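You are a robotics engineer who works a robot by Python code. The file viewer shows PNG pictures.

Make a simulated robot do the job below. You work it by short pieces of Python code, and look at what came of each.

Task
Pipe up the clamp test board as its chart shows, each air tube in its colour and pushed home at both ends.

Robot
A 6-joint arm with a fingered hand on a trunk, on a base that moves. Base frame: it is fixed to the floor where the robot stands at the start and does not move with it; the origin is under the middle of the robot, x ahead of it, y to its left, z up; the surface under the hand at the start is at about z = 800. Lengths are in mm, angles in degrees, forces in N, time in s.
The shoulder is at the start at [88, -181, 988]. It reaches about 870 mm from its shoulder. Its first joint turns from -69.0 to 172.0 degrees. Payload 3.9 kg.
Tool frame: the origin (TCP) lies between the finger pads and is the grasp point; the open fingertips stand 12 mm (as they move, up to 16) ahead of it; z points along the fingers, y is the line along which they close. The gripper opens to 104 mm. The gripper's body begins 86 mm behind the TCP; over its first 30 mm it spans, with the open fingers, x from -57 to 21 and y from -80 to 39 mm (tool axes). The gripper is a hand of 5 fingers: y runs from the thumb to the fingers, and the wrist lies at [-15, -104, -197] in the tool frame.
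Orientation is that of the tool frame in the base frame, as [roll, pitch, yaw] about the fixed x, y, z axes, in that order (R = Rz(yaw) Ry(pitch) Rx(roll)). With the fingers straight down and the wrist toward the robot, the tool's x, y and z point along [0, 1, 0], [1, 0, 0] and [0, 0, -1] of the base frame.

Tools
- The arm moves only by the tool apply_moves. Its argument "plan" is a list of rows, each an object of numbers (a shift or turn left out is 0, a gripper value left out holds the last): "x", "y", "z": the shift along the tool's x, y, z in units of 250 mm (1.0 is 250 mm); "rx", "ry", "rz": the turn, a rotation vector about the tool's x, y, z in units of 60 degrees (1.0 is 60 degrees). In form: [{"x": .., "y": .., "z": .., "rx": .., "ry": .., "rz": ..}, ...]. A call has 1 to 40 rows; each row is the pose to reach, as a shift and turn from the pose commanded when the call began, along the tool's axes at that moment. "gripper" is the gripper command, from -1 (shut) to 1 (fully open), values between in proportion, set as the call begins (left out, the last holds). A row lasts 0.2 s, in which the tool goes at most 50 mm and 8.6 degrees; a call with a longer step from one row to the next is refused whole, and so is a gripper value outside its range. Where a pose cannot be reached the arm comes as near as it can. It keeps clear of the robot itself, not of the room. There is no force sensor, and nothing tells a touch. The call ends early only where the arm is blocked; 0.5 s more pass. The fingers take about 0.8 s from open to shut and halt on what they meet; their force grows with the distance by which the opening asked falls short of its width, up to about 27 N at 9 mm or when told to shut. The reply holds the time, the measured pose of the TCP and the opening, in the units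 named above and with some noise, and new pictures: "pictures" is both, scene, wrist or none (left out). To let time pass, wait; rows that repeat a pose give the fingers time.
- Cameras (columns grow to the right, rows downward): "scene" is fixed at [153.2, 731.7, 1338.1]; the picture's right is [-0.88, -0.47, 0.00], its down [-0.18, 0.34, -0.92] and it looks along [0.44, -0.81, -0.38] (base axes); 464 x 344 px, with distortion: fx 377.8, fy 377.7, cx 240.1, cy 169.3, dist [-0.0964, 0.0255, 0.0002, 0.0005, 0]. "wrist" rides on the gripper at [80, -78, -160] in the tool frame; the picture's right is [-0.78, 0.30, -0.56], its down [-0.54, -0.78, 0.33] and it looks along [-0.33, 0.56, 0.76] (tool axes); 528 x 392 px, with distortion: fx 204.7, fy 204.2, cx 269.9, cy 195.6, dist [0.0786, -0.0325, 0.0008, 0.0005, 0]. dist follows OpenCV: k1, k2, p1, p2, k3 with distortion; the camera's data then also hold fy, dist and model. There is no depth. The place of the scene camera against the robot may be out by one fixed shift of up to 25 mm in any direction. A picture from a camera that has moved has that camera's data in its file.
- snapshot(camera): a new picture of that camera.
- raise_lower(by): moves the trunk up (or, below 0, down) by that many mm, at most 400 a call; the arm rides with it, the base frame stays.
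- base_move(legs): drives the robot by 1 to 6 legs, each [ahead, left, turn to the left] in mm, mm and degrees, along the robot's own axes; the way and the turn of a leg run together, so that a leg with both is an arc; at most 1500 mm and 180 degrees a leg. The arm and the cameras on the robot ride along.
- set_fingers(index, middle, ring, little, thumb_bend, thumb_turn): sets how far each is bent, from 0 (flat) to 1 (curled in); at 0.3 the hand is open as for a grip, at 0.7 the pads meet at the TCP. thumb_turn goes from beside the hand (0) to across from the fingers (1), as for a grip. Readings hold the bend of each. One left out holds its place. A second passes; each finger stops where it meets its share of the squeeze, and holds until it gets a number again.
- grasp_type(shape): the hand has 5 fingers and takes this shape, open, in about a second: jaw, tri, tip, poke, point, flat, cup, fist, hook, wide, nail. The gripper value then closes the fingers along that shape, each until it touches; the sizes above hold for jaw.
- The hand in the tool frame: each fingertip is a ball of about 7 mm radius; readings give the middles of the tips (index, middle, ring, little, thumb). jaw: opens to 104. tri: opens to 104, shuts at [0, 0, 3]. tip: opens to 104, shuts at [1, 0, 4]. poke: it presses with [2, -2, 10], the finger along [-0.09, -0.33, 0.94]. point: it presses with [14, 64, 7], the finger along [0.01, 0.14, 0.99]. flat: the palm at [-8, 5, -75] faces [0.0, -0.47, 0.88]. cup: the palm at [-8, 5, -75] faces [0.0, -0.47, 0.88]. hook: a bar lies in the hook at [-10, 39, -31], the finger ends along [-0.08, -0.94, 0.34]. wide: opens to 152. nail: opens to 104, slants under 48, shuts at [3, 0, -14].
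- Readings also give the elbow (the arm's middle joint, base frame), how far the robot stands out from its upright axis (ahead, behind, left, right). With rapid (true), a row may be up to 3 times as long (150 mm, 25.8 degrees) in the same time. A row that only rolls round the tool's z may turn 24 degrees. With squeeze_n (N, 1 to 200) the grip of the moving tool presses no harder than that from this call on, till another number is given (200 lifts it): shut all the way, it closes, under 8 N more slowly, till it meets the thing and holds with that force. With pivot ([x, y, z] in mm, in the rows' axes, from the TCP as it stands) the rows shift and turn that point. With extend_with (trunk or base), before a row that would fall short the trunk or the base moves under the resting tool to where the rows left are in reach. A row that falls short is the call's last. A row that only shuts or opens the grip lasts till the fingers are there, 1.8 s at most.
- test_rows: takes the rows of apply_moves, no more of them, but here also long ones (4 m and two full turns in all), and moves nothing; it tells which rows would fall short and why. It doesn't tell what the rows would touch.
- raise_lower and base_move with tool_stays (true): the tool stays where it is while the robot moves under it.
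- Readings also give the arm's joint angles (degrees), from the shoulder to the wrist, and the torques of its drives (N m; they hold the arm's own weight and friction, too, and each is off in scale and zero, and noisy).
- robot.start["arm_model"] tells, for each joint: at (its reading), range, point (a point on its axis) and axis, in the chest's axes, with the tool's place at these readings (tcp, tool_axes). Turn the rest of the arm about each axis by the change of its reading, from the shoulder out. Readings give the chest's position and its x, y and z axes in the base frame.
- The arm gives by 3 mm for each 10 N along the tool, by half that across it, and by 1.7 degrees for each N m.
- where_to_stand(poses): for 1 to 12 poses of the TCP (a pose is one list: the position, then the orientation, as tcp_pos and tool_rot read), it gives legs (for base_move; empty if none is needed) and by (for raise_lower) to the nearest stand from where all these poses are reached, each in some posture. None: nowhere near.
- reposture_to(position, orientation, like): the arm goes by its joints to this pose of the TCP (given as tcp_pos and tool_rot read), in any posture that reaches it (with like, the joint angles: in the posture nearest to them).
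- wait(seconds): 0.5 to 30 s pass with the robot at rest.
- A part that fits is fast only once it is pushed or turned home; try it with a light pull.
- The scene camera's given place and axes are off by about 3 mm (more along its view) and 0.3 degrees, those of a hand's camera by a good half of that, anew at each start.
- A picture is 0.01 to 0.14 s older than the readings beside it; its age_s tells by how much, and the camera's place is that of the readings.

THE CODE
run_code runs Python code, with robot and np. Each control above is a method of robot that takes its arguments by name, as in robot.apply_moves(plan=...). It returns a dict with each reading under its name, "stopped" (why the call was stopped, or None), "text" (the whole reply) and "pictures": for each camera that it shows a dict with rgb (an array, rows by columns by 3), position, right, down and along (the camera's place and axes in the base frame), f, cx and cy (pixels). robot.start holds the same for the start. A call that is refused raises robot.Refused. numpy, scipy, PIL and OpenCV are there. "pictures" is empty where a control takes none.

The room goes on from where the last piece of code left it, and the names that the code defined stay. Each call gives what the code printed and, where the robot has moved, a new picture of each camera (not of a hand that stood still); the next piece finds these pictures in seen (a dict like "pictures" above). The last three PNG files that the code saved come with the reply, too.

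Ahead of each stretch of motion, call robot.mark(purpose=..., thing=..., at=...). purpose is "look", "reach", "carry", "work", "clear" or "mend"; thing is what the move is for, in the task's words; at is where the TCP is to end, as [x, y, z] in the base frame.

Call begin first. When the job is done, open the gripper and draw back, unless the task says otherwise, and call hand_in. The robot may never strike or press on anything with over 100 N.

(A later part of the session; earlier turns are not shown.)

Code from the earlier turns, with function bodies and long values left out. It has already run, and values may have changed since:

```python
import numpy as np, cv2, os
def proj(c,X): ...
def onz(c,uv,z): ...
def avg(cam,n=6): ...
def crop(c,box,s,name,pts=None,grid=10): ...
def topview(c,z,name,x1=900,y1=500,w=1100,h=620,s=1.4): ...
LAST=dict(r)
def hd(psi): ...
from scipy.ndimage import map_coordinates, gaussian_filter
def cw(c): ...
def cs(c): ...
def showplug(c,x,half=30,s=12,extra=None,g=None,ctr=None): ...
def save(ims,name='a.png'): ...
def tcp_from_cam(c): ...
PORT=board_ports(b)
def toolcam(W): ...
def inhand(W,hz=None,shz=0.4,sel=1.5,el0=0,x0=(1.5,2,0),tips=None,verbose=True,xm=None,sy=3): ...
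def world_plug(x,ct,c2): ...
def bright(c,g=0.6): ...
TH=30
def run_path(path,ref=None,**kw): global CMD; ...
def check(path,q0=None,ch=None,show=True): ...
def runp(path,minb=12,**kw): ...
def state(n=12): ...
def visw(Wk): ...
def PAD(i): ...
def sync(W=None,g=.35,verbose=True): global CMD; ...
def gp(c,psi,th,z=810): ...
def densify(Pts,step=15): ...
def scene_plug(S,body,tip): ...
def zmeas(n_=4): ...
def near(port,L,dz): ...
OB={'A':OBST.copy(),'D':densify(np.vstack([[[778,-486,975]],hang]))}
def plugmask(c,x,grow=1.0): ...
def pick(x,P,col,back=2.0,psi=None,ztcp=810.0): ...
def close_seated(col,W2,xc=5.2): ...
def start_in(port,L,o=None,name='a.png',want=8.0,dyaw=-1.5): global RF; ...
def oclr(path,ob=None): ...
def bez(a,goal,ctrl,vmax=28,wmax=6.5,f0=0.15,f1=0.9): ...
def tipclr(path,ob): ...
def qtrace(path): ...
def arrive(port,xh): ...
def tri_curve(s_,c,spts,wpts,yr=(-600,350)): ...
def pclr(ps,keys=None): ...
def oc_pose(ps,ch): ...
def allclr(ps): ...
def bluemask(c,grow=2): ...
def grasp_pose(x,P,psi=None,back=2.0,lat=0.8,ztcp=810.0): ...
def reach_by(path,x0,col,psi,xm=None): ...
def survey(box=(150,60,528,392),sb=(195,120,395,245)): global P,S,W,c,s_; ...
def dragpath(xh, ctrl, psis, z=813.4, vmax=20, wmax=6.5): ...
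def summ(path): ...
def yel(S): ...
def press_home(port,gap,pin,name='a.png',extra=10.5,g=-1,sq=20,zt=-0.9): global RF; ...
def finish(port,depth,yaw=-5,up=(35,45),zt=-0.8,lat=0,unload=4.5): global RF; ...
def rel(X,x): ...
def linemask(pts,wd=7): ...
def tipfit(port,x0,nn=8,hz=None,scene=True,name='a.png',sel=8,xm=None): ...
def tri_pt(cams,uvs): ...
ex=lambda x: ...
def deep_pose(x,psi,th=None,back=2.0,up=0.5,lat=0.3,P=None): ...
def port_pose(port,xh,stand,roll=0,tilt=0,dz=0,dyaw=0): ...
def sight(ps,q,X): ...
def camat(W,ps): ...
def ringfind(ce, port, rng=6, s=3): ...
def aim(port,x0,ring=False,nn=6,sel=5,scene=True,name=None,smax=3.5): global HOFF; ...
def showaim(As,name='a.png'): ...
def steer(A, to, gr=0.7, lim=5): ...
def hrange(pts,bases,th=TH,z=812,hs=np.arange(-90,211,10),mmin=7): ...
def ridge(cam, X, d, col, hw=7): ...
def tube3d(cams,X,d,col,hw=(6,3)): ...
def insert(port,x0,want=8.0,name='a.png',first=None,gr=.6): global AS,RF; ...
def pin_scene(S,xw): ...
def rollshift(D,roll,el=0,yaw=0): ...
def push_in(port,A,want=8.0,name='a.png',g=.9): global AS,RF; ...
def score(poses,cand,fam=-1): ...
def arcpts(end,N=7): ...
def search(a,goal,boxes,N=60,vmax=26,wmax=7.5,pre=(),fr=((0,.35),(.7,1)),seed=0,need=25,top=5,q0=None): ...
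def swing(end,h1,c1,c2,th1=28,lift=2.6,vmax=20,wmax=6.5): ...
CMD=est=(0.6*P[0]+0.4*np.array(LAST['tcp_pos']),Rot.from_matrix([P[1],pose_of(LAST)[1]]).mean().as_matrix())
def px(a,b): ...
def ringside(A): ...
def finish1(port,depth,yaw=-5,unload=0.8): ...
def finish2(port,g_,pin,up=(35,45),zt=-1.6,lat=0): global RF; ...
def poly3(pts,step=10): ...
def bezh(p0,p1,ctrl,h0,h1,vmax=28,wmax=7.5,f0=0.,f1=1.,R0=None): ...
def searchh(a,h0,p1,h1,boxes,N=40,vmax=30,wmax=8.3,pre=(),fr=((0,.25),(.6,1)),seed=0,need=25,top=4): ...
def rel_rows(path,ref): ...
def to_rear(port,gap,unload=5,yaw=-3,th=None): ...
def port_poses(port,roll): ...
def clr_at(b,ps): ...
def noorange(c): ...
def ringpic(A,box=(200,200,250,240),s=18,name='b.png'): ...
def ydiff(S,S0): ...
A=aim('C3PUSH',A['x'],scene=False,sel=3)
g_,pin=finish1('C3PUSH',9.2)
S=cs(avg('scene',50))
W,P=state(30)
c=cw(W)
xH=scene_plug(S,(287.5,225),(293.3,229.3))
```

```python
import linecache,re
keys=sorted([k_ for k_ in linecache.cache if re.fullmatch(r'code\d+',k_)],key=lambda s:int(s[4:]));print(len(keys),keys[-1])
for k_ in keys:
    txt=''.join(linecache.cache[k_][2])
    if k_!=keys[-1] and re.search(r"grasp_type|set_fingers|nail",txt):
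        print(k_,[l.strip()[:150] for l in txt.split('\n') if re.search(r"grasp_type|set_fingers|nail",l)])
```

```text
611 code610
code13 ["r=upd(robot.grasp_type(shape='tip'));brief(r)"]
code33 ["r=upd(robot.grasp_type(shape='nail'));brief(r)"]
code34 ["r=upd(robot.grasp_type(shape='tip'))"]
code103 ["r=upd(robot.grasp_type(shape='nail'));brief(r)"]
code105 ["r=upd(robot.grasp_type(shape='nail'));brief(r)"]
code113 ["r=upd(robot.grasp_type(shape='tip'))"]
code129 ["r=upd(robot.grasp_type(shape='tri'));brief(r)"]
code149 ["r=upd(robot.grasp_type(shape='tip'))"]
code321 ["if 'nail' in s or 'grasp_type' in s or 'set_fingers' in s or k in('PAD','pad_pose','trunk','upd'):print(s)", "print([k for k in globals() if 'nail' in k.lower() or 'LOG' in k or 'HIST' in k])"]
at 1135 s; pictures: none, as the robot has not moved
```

```python
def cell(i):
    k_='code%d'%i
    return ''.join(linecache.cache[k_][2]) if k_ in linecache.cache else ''
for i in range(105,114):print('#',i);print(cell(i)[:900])
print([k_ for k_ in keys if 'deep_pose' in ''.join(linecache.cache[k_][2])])
```

```text
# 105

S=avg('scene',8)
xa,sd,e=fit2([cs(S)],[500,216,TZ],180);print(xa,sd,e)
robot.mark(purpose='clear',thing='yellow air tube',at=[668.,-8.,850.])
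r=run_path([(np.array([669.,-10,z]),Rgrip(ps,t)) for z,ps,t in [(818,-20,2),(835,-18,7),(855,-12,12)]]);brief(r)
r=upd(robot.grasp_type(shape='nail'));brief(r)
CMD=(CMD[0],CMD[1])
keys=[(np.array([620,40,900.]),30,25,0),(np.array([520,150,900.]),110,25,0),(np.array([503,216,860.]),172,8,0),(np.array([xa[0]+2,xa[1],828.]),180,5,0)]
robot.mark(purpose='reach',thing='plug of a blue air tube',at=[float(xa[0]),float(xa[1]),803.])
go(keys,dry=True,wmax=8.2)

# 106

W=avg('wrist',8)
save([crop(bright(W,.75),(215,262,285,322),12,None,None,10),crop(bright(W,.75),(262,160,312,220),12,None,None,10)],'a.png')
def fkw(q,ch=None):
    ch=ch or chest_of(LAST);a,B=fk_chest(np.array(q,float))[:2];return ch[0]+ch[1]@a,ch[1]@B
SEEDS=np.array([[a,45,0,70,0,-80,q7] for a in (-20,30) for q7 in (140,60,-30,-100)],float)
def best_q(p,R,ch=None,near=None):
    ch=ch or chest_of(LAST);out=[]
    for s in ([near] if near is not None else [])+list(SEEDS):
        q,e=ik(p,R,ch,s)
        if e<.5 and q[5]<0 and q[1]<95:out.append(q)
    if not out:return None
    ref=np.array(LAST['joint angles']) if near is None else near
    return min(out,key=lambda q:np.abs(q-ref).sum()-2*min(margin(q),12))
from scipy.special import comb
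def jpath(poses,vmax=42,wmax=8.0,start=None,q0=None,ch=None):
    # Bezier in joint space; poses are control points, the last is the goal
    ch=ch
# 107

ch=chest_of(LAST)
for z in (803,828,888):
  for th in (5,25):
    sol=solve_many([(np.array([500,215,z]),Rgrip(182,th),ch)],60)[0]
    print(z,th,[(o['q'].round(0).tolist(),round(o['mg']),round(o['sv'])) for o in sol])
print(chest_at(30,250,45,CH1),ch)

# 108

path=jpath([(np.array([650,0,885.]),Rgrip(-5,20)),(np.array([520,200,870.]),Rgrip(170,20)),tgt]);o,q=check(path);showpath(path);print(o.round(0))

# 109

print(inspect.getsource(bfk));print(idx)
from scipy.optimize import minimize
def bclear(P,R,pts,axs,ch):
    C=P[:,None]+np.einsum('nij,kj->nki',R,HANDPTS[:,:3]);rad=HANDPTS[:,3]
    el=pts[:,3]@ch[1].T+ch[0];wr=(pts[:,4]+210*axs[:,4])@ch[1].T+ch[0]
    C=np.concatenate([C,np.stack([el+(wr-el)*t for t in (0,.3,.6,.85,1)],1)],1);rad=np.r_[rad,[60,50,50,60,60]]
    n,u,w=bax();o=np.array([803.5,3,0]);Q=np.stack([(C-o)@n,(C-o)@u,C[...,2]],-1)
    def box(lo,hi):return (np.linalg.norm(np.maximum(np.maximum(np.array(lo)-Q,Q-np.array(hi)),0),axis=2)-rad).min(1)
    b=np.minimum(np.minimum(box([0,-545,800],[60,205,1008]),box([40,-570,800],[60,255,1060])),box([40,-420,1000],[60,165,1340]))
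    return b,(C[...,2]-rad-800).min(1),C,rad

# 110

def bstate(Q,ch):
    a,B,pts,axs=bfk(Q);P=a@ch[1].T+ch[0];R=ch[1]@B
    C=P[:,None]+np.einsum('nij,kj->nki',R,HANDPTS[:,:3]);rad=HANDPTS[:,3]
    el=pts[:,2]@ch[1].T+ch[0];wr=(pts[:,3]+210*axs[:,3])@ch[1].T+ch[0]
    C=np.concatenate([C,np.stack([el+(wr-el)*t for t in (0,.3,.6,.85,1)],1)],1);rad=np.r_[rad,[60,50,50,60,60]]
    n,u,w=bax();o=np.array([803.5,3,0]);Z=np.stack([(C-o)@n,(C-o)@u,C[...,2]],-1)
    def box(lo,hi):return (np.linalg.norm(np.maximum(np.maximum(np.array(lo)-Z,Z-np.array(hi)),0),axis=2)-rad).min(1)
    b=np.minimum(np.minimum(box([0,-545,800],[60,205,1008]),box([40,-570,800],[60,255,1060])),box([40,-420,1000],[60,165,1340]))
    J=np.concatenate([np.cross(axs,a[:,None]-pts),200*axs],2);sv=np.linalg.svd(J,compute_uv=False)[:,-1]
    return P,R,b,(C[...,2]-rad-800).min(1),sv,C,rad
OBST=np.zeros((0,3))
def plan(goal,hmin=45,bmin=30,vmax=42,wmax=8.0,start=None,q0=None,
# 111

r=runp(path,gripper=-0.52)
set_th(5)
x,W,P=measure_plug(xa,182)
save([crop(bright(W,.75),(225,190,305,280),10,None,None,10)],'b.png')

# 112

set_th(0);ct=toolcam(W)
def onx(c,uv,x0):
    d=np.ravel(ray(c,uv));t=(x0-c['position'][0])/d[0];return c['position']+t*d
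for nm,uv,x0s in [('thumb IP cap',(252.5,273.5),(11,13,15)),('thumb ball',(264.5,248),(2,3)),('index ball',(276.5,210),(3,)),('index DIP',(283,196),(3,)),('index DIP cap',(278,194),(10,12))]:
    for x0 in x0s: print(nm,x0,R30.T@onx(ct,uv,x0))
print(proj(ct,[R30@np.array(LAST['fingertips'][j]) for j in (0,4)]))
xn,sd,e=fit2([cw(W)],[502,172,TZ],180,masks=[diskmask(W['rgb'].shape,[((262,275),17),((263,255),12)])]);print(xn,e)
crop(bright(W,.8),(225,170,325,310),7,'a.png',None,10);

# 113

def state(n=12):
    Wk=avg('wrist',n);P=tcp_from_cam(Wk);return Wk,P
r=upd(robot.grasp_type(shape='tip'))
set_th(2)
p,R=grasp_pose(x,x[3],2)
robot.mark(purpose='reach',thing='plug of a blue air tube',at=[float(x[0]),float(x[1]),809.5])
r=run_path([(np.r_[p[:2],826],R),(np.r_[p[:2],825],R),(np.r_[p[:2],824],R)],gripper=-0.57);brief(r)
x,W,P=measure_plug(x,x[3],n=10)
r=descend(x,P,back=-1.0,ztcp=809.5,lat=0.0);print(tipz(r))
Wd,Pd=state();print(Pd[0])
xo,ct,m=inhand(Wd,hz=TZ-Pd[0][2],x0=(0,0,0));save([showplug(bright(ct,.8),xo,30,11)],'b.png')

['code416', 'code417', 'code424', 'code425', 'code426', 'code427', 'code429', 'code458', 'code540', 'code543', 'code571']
at 1135 s; pictures: none, as the robot has not moved
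```

```python
spE=[(203,175),(212,179),(221,185),(229,189),(233,194),(234,203),(233.5,211),(231,218)]
wpE=[(205,295),(235,300),(262,307),(272,314),(278,330),(283,347),(290,365),(297,380),(302,392)]
print(tri_curve(S,c,spE,wpE).round(0))
spB=[(212,135),(218,138),(224,146),(229,156),(233,168),(233,180),(231,192),(227,200),(220,204)]
wpB=[(210,232),(225,237),(240,249),(262,275),(275,293),(286,311),(290,330),(285,346),(275,351),(258,355),(246,366)]
TB=tri_curve(S,c,spB,wpB);print(TB.round(0))
spH=[(186,185.5),(197,188.5),(210,189.5),(225,188.5),(236,187.5),(243,184)]
wpH=[(200,384),(220,371),(238,360),(250,342),(262,327),(270,316),(274,300),(275,285),(274,250),(277,239),(284,235)]
TH_=tri_curve(S,c,spH,wpH);print(TH_.round(0))
spH2=[(249,181.5),(256,181.7),(261,184),(264,191),(265.5,199),(267,205),(272,212),(278,217),(283,222)]
print(onz(S,spH2,802).round(0))
wpH2=[(319,277),(325,293),(332,311),(341,328),(355,346),(375,370),(393,391)];print(onz(c,wpH2,802).round(0))
print(LAST['stands out'],LAST['robot x, y, heading'])
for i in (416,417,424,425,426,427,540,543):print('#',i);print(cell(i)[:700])
```

```text
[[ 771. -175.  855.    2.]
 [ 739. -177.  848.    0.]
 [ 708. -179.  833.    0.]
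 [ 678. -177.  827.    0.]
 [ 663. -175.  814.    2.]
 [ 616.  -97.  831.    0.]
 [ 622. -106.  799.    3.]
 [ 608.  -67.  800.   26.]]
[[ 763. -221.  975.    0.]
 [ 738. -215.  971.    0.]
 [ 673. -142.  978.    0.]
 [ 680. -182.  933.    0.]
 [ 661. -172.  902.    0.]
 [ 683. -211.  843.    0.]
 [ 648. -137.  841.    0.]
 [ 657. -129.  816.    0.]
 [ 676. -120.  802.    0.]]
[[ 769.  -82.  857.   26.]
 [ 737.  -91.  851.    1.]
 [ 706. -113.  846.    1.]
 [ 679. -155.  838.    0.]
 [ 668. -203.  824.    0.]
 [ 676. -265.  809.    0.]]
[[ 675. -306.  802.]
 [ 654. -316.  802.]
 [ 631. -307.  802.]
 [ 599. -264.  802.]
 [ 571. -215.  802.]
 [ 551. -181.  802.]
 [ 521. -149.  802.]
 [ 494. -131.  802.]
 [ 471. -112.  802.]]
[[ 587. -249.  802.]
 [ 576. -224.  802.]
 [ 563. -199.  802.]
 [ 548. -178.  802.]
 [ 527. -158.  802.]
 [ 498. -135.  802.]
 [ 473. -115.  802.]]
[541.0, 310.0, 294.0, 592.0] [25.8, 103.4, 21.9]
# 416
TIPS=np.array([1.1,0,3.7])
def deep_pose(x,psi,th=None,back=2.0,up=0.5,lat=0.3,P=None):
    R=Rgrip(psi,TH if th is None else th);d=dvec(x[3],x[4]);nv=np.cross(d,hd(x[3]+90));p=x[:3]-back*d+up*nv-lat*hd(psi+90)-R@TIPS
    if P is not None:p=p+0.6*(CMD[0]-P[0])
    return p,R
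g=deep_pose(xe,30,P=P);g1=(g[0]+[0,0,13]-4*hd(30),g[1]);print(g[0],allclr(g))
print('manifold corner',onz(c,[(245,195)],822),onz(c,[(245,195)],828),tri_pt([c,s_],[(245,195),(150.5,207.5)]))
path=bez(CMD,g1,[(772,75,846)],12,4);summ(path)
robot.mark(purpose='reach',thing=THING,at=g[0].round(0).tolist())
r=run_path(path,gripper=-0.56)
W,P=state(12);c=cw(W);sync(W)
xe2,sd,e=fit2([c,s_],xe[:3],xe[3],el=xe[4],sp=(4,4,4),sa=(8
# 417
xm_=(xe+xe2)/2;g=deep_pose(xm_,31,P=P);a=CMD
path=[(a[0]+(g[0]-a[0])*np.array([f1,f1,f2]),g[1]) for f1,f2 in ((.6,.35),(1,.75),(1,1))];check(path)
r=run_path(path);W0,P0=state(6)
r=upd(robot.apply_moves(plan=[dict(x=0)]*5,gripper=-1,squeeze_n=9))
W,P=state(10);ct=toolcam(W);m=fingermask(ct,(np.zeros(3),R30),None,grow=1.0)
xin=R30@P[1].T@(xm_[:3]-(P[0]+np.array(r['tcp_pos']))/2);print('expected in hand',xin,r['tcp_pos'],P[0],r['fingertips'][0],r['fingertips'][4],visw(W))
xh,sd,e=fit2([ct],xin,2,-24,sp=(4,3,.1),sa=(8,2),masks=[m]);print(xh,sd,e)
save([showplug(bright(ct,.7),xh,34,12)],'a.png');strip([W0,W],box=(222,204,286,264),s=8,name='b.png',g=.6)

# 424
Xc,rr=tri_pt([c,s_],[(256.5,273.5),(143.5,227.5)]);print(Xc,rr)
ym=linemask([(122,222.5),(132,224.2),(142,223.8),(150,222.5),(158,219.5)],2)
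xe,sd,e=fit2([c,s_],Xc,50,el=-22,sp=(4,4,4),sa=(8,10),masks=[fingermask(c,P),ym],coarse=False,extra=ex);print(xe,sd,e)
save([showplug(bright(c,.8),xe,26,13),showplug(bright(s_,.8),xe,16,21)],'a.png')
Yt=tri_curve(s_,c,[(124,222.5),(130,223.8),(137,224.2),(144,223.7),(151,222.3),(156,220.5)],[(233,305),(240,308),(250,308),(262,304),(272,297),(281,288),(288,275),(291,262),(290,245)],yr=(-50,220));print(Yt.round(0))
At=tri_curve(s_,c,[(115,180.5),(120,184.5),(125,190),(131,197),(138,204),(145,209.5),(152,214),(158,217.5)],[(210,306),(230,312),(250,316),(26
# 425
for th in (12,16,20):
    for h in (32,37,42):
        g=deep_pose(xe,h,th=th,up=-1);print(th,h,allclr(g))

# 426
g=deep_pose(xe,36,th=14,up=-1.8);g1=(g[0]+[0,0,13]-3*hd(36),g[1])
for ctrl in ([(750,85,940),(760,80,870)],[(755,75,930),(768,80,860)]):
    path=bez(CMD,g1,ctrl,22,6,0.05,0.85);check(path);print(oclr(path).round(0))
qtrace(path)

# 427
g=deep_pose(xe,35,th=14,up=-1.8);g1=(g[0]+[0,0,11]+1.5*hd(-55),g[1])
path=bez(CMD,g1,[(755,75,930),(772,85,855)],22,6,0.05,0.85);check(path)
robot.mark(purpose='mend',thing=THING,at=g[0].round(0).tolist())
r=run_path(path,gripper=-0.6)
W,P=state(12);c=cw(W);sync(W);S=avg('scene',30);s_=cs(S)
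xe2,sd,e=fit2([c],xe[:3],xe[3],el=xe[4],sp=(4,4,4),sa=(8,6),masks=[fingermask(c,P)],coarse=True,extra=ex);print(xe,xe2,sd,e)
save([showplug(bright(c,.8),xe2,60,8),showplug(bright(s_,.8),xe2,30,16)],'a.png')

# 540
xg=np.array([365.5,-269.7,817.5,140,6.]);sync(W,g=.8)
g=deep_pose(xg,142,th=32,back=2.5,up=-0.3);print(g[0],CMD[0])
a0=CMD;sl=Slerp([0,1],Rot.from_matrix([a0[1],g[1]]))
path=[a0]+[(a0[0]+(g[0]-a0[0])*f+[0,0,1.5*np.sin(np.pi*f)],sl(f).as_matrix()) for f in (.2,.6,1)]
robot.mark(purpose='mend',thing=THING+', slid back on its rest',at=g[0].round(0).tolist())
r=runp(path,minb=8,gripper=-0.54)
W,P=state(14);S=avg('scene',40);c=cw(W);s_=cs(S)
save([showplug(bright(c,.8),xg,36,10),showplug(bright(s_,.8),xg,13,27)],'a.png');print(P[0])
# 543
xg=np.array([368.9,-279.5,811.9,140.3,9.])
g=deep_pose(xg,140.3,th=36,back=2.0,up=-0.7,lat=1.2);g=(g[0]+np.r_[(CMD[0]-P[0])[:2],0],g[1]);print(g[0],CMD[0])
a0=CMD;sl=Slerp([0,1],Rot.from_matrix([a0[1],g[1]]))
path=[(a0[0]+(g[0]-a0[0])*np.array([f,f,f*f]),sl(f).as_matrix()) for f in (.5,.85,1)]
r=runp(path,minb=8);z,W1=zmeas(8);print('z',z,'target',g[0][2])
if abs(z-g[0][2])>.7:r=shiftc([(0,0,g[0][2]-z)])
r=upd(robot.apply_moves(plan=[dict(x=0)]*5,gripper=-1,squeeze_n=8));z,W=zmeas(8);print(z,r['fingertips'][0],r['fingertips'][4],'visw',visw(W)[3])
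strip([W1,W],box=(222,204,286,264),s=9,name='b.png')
at 1135 s; pictures: none, as the robot has not moved
```

```python
b0=tuple(LAST['robot x, y, heading'])
ys=(-60,-100,-140,-180,-220,-260,-300);hs=(155,165,172,178,184)
ps_=[gp((297,y),h,TH,808.5) for y in ys for h in hs]
for b in [b0,(25,103,12),(25,60,15)]:
    print(b);print(score(ps_,[b]).reshape(len(ys),len(hs)).round(0))
# table edge from the scene camera
S=cs(avg('scene',30));crop(bright(S,.9),(270,180,390,344),9,'s.png',None,10)
def edge_pts(c,ys,x0=307,rng=25):
    out=[];L=c['rgb'].astype(float).mean(2);xs=np.arange(x0-rng,x0+rng,.25)
    for y in ys:
        p=np.zeros(len(xs))
        for dy in (-6,-3,0,3,6):
            uv=proj(c,np.c_[xs,np.full(len(xs),y+dy),np.full(len(xs),800.)]);p+=map_coordinates(L,[uv[:,1],uv[:,0]],order=3)/5
        g=np.gradient(gaussian_filter(p,2));i=np.abs(g).argmax();out.append((y,xs[i],g[i]))
    return np.array(out)
print(edge_pts(S,(250,200,150,100,50,0,-50,-100,-150,-200,-250,-300)))
```

```text
(25.8, 103.4, 21.9)
[[ 13.  19.  23.  25.  28.]
 [  0.  10.  15.  19.  22.]
 [-99.   2.   8.  12.  16.]
 [-99. -99.   2.   7.  11.]
 [-99. -99.  -1.   3.   7.]
 [-99. -99.  -1.   2.   5.]
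 [-99.  -1.   2.   4.   6.]]
(25, 103, 12)
[[25. 28. 20. 13.  6.]
 [26. 30. 25. 18. 11.]
 [20. 25. 28. 22. 15.]
 [15. 21. 24. 25. 18.]
 [12. 18. 21. 24. 19.]
 [12. 16. 19. 21. 19.]
 [12. 16. 18. 20. 16.]]
(25, 60, 15)
[[22. 25. 20. 13.  6.]
 [24. 26. 27. 19. 12.]
 [21. 25. 28. 25. 17.]
 [14. 20. 23. 26. 22.]
 [ 8. 15. 19. 22. 25.]
 [ 5. 12. 16. 19. 21.]
 [ 5. 11. 14. 17. 19.]]
[[ 250.   318.5    5.5]
 [ 200.   316.2    5.9]
 [ 150.   314.2    6.3]
 [ 100.   312.     6.5]
 [  50.   309.8    6.5]
 [   0.   307.5    6. ]
 [ -50.   305.5    4.8]
 [-100.   303.8    4.2]
 [-150.   286.     3.9]
 [-200.   284.8    9.3]
 [-250.   291.8    2.5]
 [-300.   295.     3.7]]
at 1135 s; pictures: s.png
```

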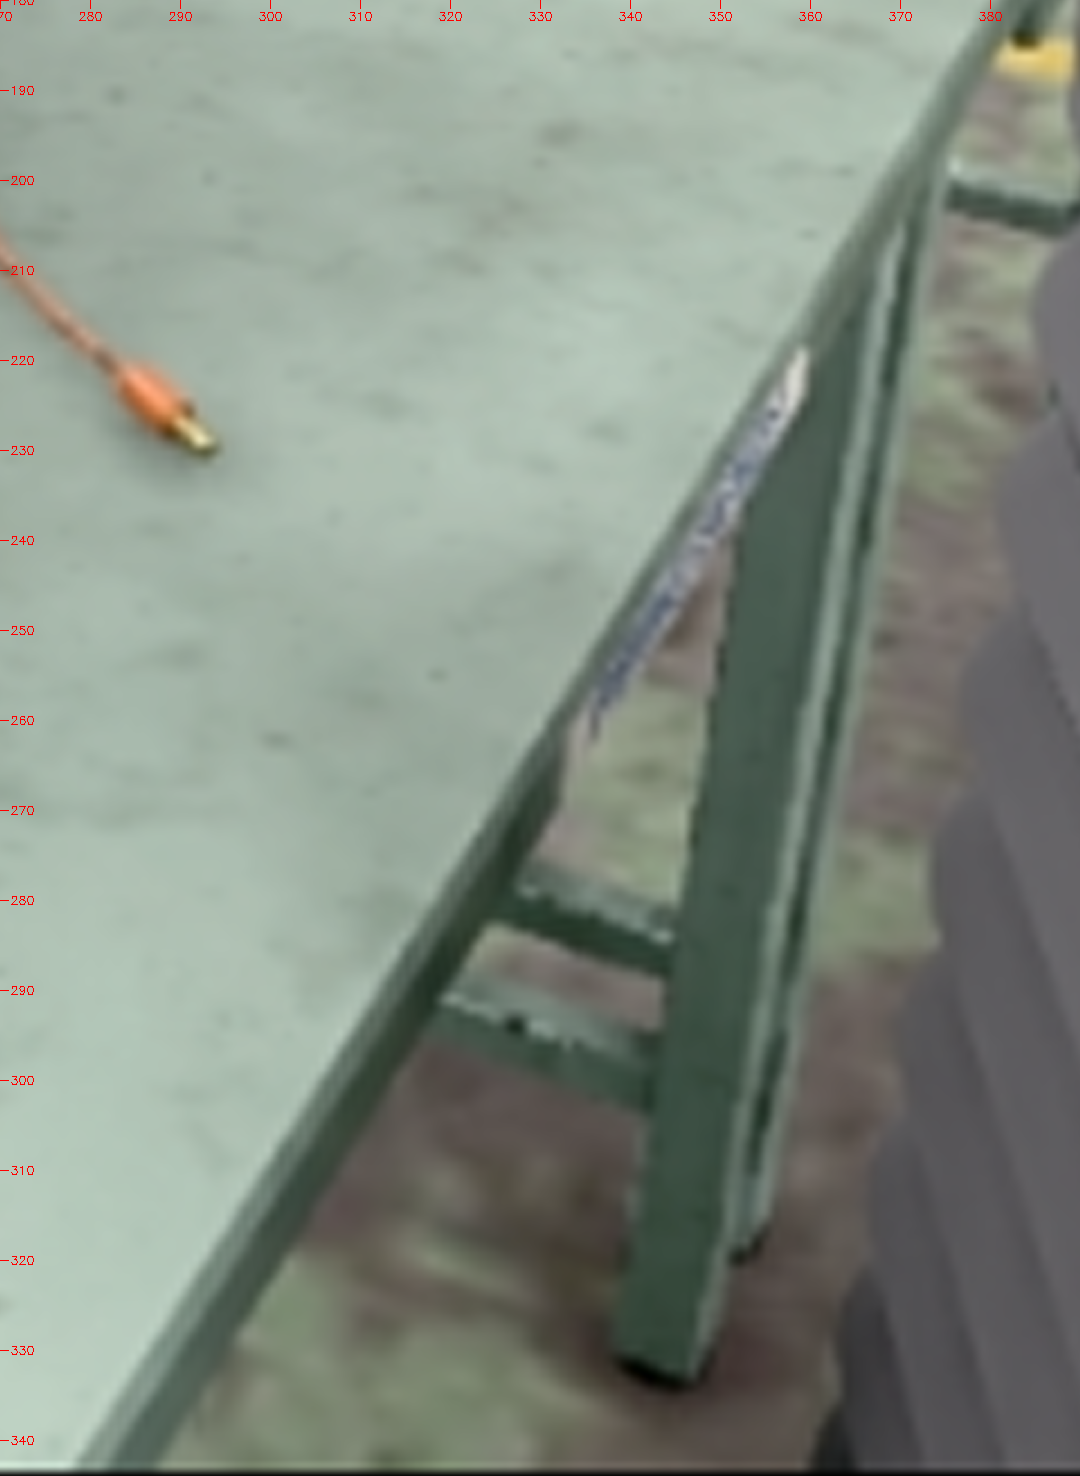

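```python
THING='orange tube from 1B, free plug'
OB['B2']=densify([PORT['C3PUSH'],(763,-221,975),(738,-215,971),(705,-200,950),(675,-180,915),(655,-160,875),(648,-137,841),(657,-129,816)],10)
OB['E']=np.vstack([OB['E'],densify([(678,-177,827),(640,-140,830),(616,-97,831),(605,-50,835)],10)])
OB['H']=densify([(800,-87,855),(769,-85,856),(737,-91,851),(706,-113,846),(679,-155,838),(668,-203,824),(676,-265,809)],10)
OBST=np.vstack([np.array(v) for v in OB.values()])
sync(W,g=.8)
psiH=xH[3]+4;goal=gp(xH,psiH,TH,836);print(CMD[0],goal[0],allclr(goal),allclr(gp(xH,psiH,TH)))
path=search(CMD,goal,[((540,-200,960),(660,-60,1060)),((500,-100,850),(600,40,940)),((440,-80,840),(560,40,900))],N=110,vmax=30,wmax=8.2,fr=((0,.3),(.75,1)))
print(summ(path))
for y,h in ((-110,175),(-130,175),(-150,177)):
    ext=[gp(xH,psiH,TH),gp((400,-105),165,TH,813),gp((350,y),h,TH,813),gp((292,y),h,TH,813),gp((292,y),h,TH,806)]
    print(y,h,robot.test_rows(plan=rel_rows(path+ext,CMD))['text'][:260]);check(path+ext)
```

```text
measured - commanded [ 0.6  1.2 -0.2]
[ 709.7 -219.3 1011.6] [455.3 -99.5 836.5] ([-13.0, 59.0, 0.0, 99.0, 101.0, -63.0, -32.0], 'mg 45 sv 57 board 248 table 25', {}) ([-10.0, 53.0, 0.0, 95.0, 96.0, -66.0, -35.0], 'mg 49 sv 64 board 248 table -1', {})
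sv 52 mg 16 dq 14 clr 31 board 82 rows 21 [(630, -70, 970), (560, -20, 940), (480, -50, 850)] (0.0, 0.98)
sv 55 mg 15 dq 13 clr 24 board 81 rows 21 [(650, -90, 980), (560, -40, 860), (490, -50, 890)] (0.01, 0.99)
sv 57 mg 13 dq 12 clr 34 board 84 rows 22 [(660, -180, 1020), (600, 40, 900), (460, -10, 840)] (0.06, 0.99)
sv 52 mg 12 dq 13 clr 33 board 86 rows 22 [(540, -110, 990), (570, 30, 870), (510, -10, 870)] (0.07, 0.99)
sv 41 mg 12 dq 13 clr 39 board 87 rows 22 [(590, -160, 1050), (590, 20, 910), (480, -10, 890)] (0.03, 0.95)
rows 21 ikerr 0.0 margin 16 sv 52 dq 14 board 82 table 40 q end [-13.  59.   0.  99. 101. -63. -32.]
obst 39.0 pin 36
True
-110 175 every row is in reach
fingertips at the last pose, as now bent (base frame): [[293.0, -93.0, 807.0], [323.0, -119.0, 848.0], [341.0, -124.0, 847.0], [353.0, -126.0, 848.0], [290.0, -133.0, 808.0]]
rows 26 ikerr 0.0 margin 16 sv 39 dq 17 board 82 table 10 q end [-34.  65.   0. 114. 103. -61. -52.]
-130 175 every row is in reach
fingertips at the last pose, as now bent (base frame): [[293.0, -113.0, 807.0], [323.0, -139.0, 848.0], [341.0, -144.0, 847.0], [354.0, -146.0, 848.0], [290.0, -153.0, 808.0]]
rows 26 ikerr 0.0 margin 16 sv 33 dq 19 board 82 table 10 q end [-37.  70.   0. 112. 110. -58. -58.]
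-150 177 every row is in reach
fingertips at the last pose, as now bent (base frame): [[292.0, -132.0, 807.0], [323.0, -158.0, 848.0], [341.0, -162.0, 847.0], [354.0, -164.0, 848.0], [291.0, -173.0, 808.0]]
rows 26 ikerr 0.0 margin 16 sv 30 dq 20 board 82 table 10 q end [-38.  73.   0. 110. 114. -59. -63.]
at 1135 s; pictures: scene, wrist
```

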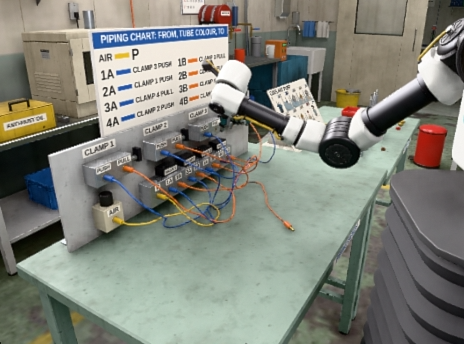

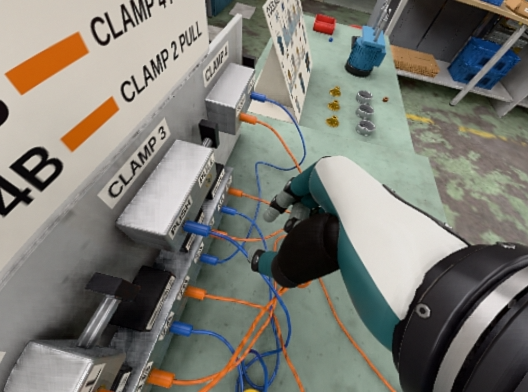

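```python
PREP=lambda c:c
x,W,P=reach_by(path,xH,'o',psiH);c=cw(W)
print(edge_pts(c,(100,50,0,-50,-100,-150,-200)))
crop(bright(c,.9),(0,0,528,392),3,'w.png',proj(c,[(307.5+.0435*y,y,800) for y in range(-250,300,50)]),20)
```

```text
rows 21 ikerr 0.0 margin 16 sv 52 dq 14 board 82 table 40 q end [-13.  59.   0.  99. 101. -63. -32.]
t 1140.2 tcp [453.9, -102.3, 837.4] rot [-179.7, -28.6, 147.7] open 27.3 stopped None
  q [-12.8, 59.3, 0.0, 99.7, 101.3, -62.9, -31.9] base [25.8, 103.4, 21.9] trunk [-384.0, 73.0]
  bend [0.59, 0.93, 0.95, 0.96, 0.6, 1.0] tips [[0.2, 20.3, 3.8], [-9.3, -4.6, -46.9], [-25.0, -7.0, -55.0], [-36.4, -7.2, -62.3], [-0.2, -20.8, 3.2]]
plug [454.8 -98.  806.3 142.2  -0. ] e 6.7
measured - commanded [-0.4 -1.6  1.1]
[[ 100.   314.8   10.4]
 [  50.   312.8    7.1]
 [   0.   310.2    7.6]
 [ -50.   306.2   11.2]
 [-100.   303.8   12.3]
 [-150.   301.8    8.3]
 [-200.   282.     0. ]]
at 1140 s; pictures: scene, wrist, b.png, w.png
```

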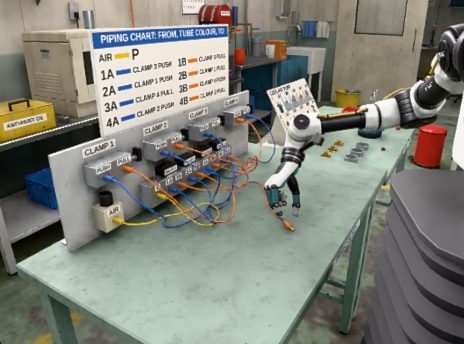

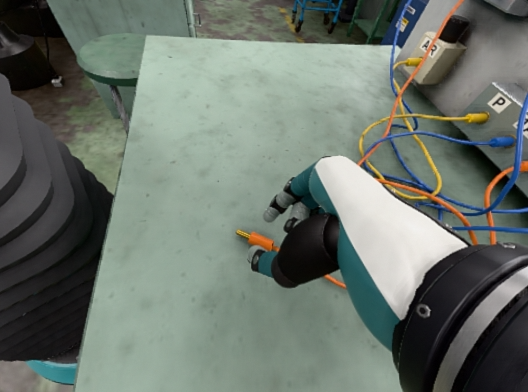

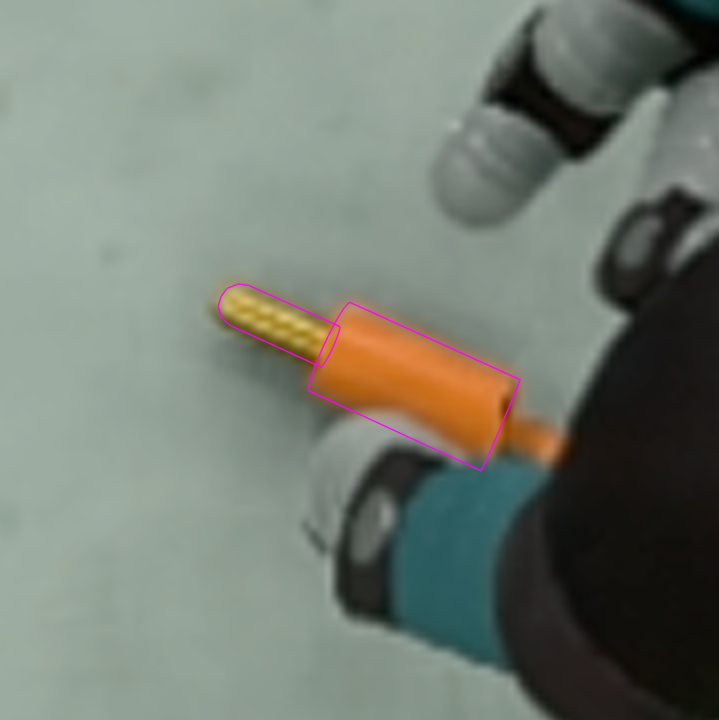

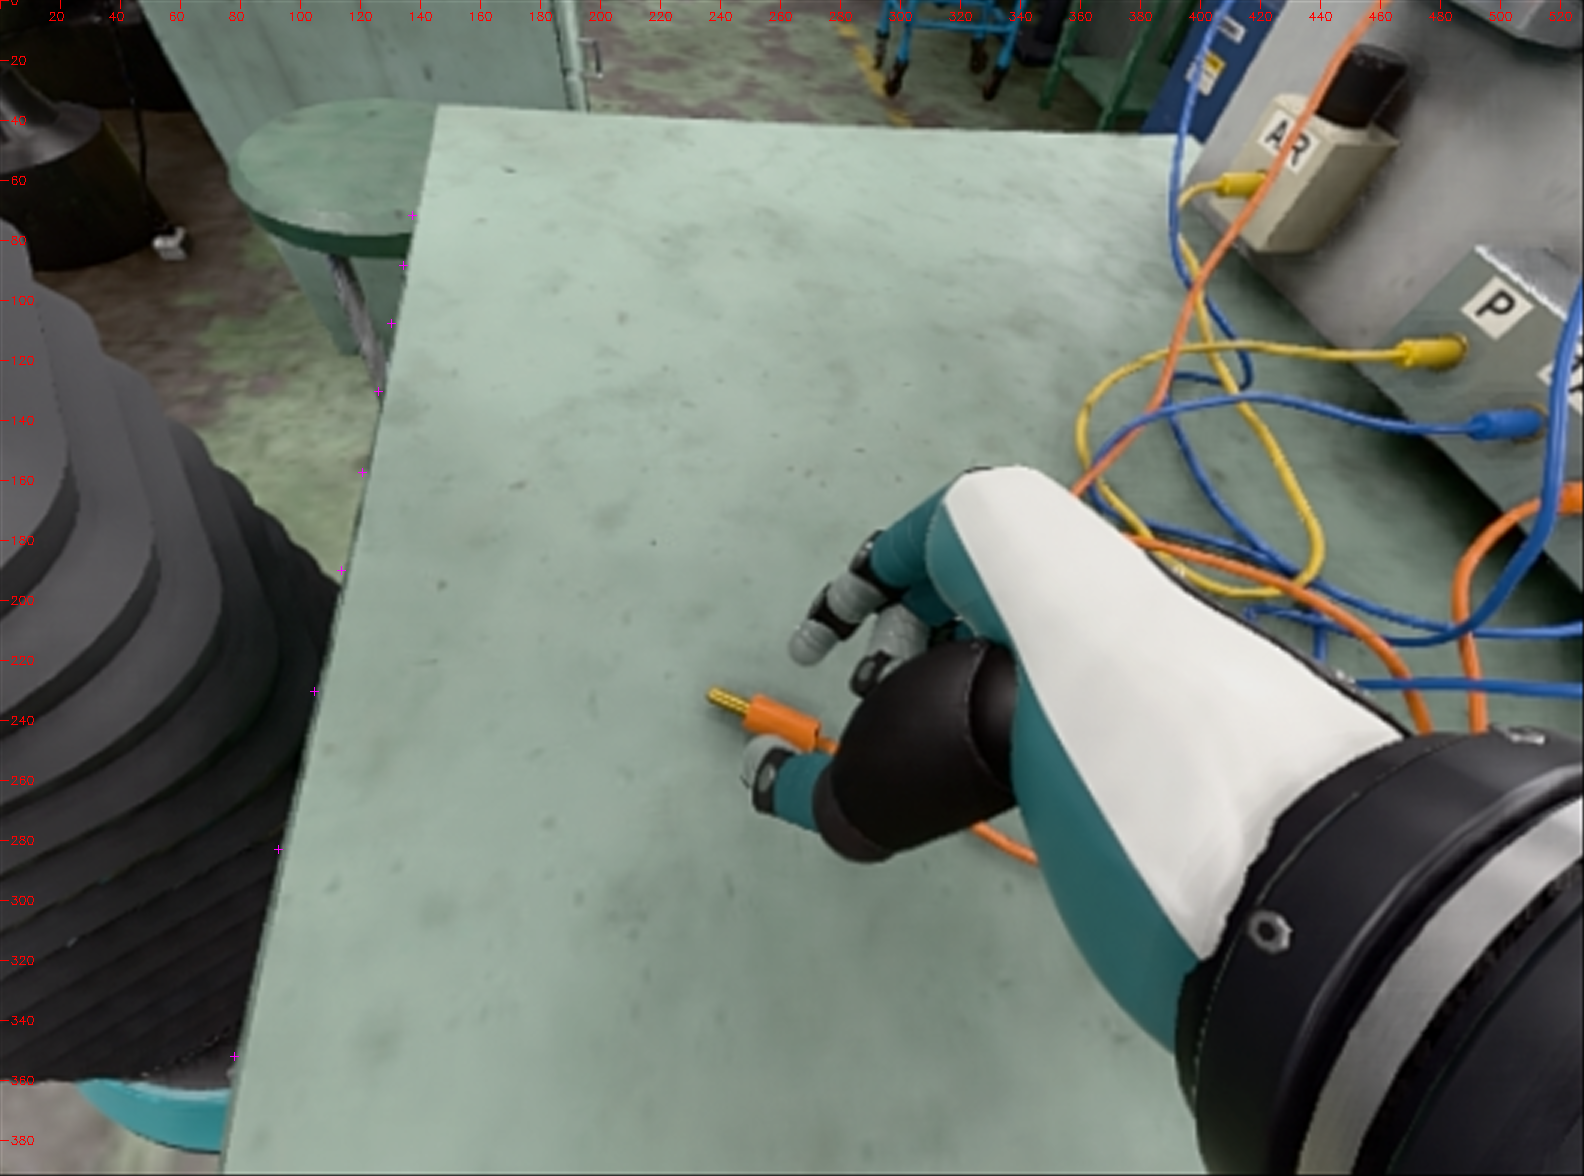

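```python
xh,W,P=pick(x,P,'o',back=1.8,psi=x[3]+2)
```

```text
in hand [ 4.3  2.2 -6.3 -0.2 -0. ] tip [33.2  2.1 -6.3] e 7.3
visw 7.5 z 812.7 813.2642113085096 [1.0, 10.5, 4.3] [0.7, -12.8, 2.2]
at 1143 s; pictures: scene, wrist, c.png
```

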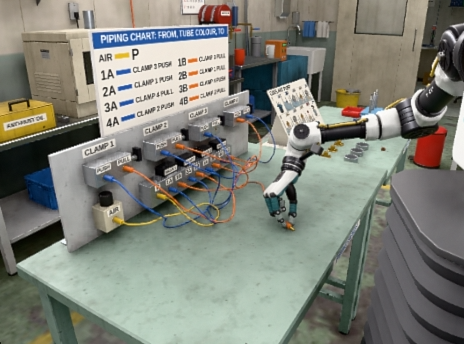

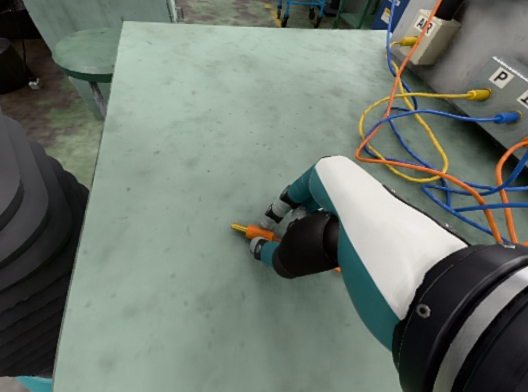

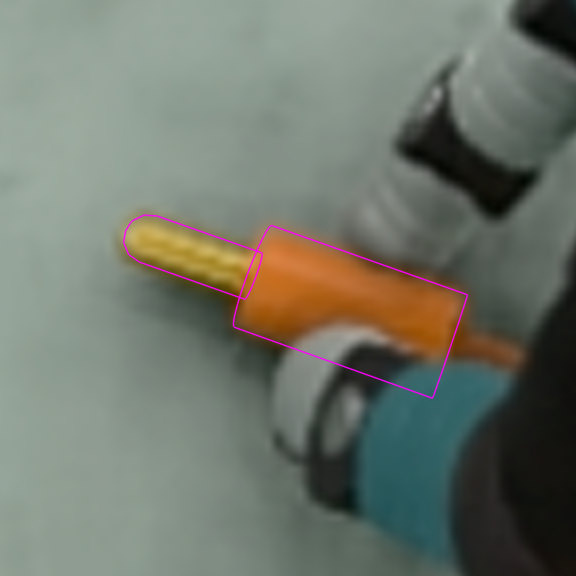

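```python
zc=CMD[0][2]+4.6
path=dragpath(xh,[(425,-92),(370,-121),(308,-118)],[158,170,176],z=zc,vmax=17)
print([(p.round(0).tolist(),round(np.degrees(np.arctan2(R[1,0],R[0,0])))) for p,R in path]);check(path);print(robot.test_rows(plan=rel_rows(path,CMD))['text'][:60])
robot.mark(purpose='carry',thing=THING+' to the table edge, to seat it deeper in the pinch',at=path[-1][0].round(0).tolist())
r=runp(path,minb=8)
W,P=state(14);c=cw(W);xh2,ct,m=inhand(W,hz=-6.1,x0=(4.3,2.2,0));print('visw %.1f'%visw(W)[3],P[0],CMD[0])
print(edge_pts(c,(-40,-60,-80,-150,-170),x0=304,rng=12))
S=cs(avg('scene',30));X,d=world_plug(xh2,toolcam(W),c);p_=proj(S,[X])[0]
save([crop(bright(c,.8),(205,180,305,280),9,None,proj(c,[(308.3+.0435*y,y,800) for y in range(-170,-60,10)]),0),crop(bright(S,.8),(p_[0]-35,p_[1]-40,p_[0]+25,p_[1]+20),15,None,None,0)],'a.png');print(X)
```

```text
[([458.0, -100.0, 815.0], 144), ([449.0, -99.0, 815.0], 146), ([432.0, -100.0, 815.0], 151), ([415.0, -103.0, 815.0], 156), ([399.0, -106.0, 815.0], 161), ([382.0, -110.0, 815.0], 165), ([366.0, -113.0, 815.0], 169), ([349.0, -115.0, 815.0], 172), ([332.0, -116.0, 815.0], 174), ([319.0, -116.0, 815.0], 175), ([312.0, -116.0, 815.0], 176)]
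rows 11 ikerr 0.0 margin 32 sv 45 dq 3 board 252 table 18 q end [-30.  65.   0. 112. 104. -66. -53.]
every row is in reach
fingertips at the last pose, as now be
rows 11 ikerr 0.0 margin 32 sv 45 dq 3 board 252 table 18 q end [-30.  65.   0. 112. 104. -66. -53.]
t 1146.2 tcp [311.3, -119.3, 818.2] rot [-179.9, -28.5, 176.1] open 7.2 stopped None
  q [-31.5, 67.2, 0.0, 112.8, 106.1, -64.0, -52.9] base [25.8, 103.4, 21.9] trunk [-384.0, 73.0]
  bend [0.67, 0.98, 0.99, 1.0, 0.66, 1.0] tips [[1.3, 8.8, 3.7], [-9.4, -3.9, -54.2], [-25.4, -6.1, -62.6], [-36.0, -7.2, -67.4], [1.4, -11.8, 3.2]]
in hand [ 4.5  3.2 -6.1 -0.6  0. ] tip [33.4  2.9 -6.1] e 9.6
visw 6.1 [ 311.3 -117.8  818.7] [ 312.5 -116.1  814.6]
[[ -40.   303.    -8.3]
 [ -60.   306.     7.5]
 [ -80.   301.    -4.8]
 [-150.   298.     3.4]
 [-170.   297.8    5.9]]
[ 306.6 -120.7  812.6]
at 1146 s; pictures: scene, wrist, a.png
```

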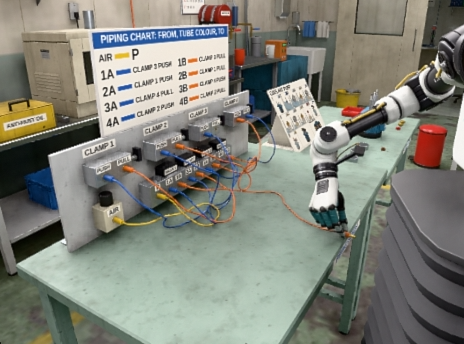

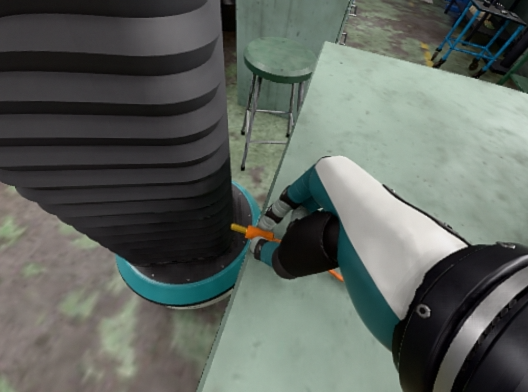

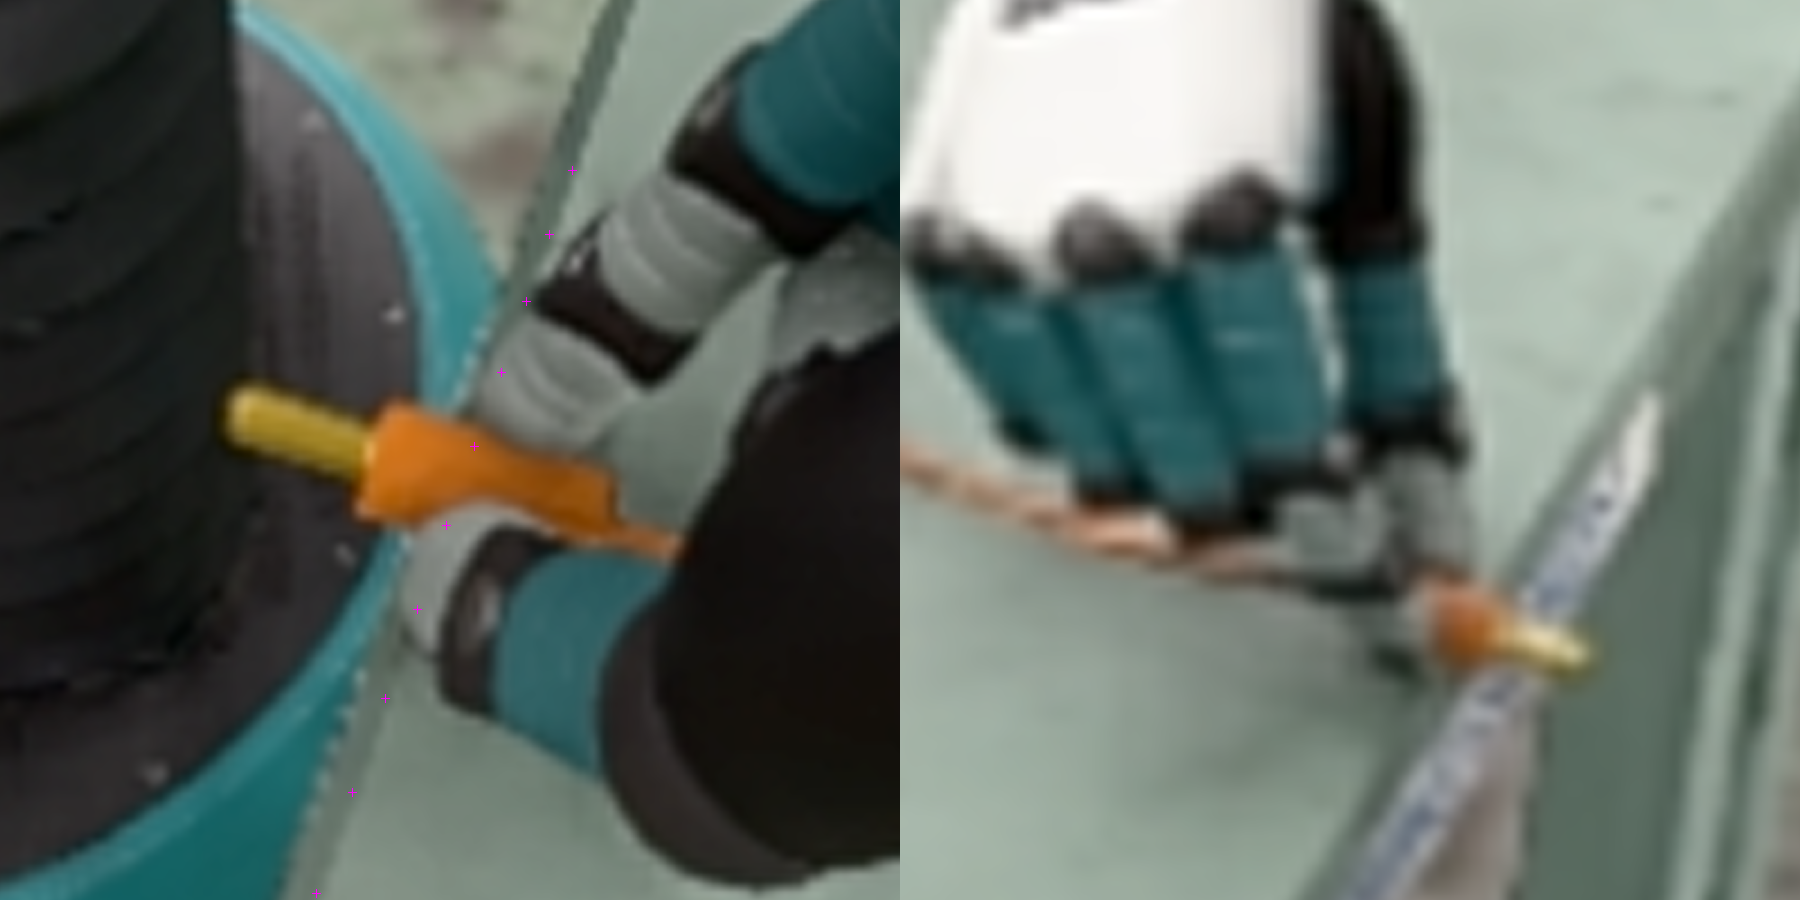

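```python
p0,R0=CMD;hh=hd(177);robot.mark(purpose='work',thing='seat the plug deeper in the pinch',at=[300,-118,809])
r=run_path([(p0+5.5*hh+[0,0,-2],R0),(p0+9.5*hh+[0,0,-3.8],R0),(p0+10.3*hh+[0,0,-4.9],R0)])
z1,W1=zmeas(10);P=tcp_from_cam(W1);c=cw(W1);print(z1,P[0],r['tcp_pos'],'visw %.1f'%visw(W1)[3],r['fingertips'][0],r['fingertips'][4])
xh2,ct,m=inhand(W1,hz=806.35-z1,x0=(4.3,2.2,0),sel=5)
S=cs(avg('scene',30));X,d=world_plug(xh2,toolcam(W1),c);p_=proj(S,[X])[0];xw=np.r_[X,np.degrees(np.arctan2(d[1],d[0])),np.degrees(np.arcsin(d[2]))];print(xw)
EP=[(308.3+.0435*y,y,800) for y in range(-170,-60,10)]
save([showplug(bright(c,.8),xw,45,10,extra=proj(c,EP)),showplug(bright(S,.8),xw,18,25,extra=proj(S,EP))],'a.png')
```

```text
814.1404032959906 [ 301.4 -117.4  814. ] [301.5, -118.6, 814.3] visw 6.1 [1.3, 8.8, 3.7] [1.4, -11.8, 3.2]
in hand [ 4.5  2.6 -7.8 -0.4  0.4] tip [33.4  2.4 -7.6] e 7.6
[ 296.6 -119.7  806.2  175.7    0.9]
at 1147 s; pictures: scene, wrist, a.png
```

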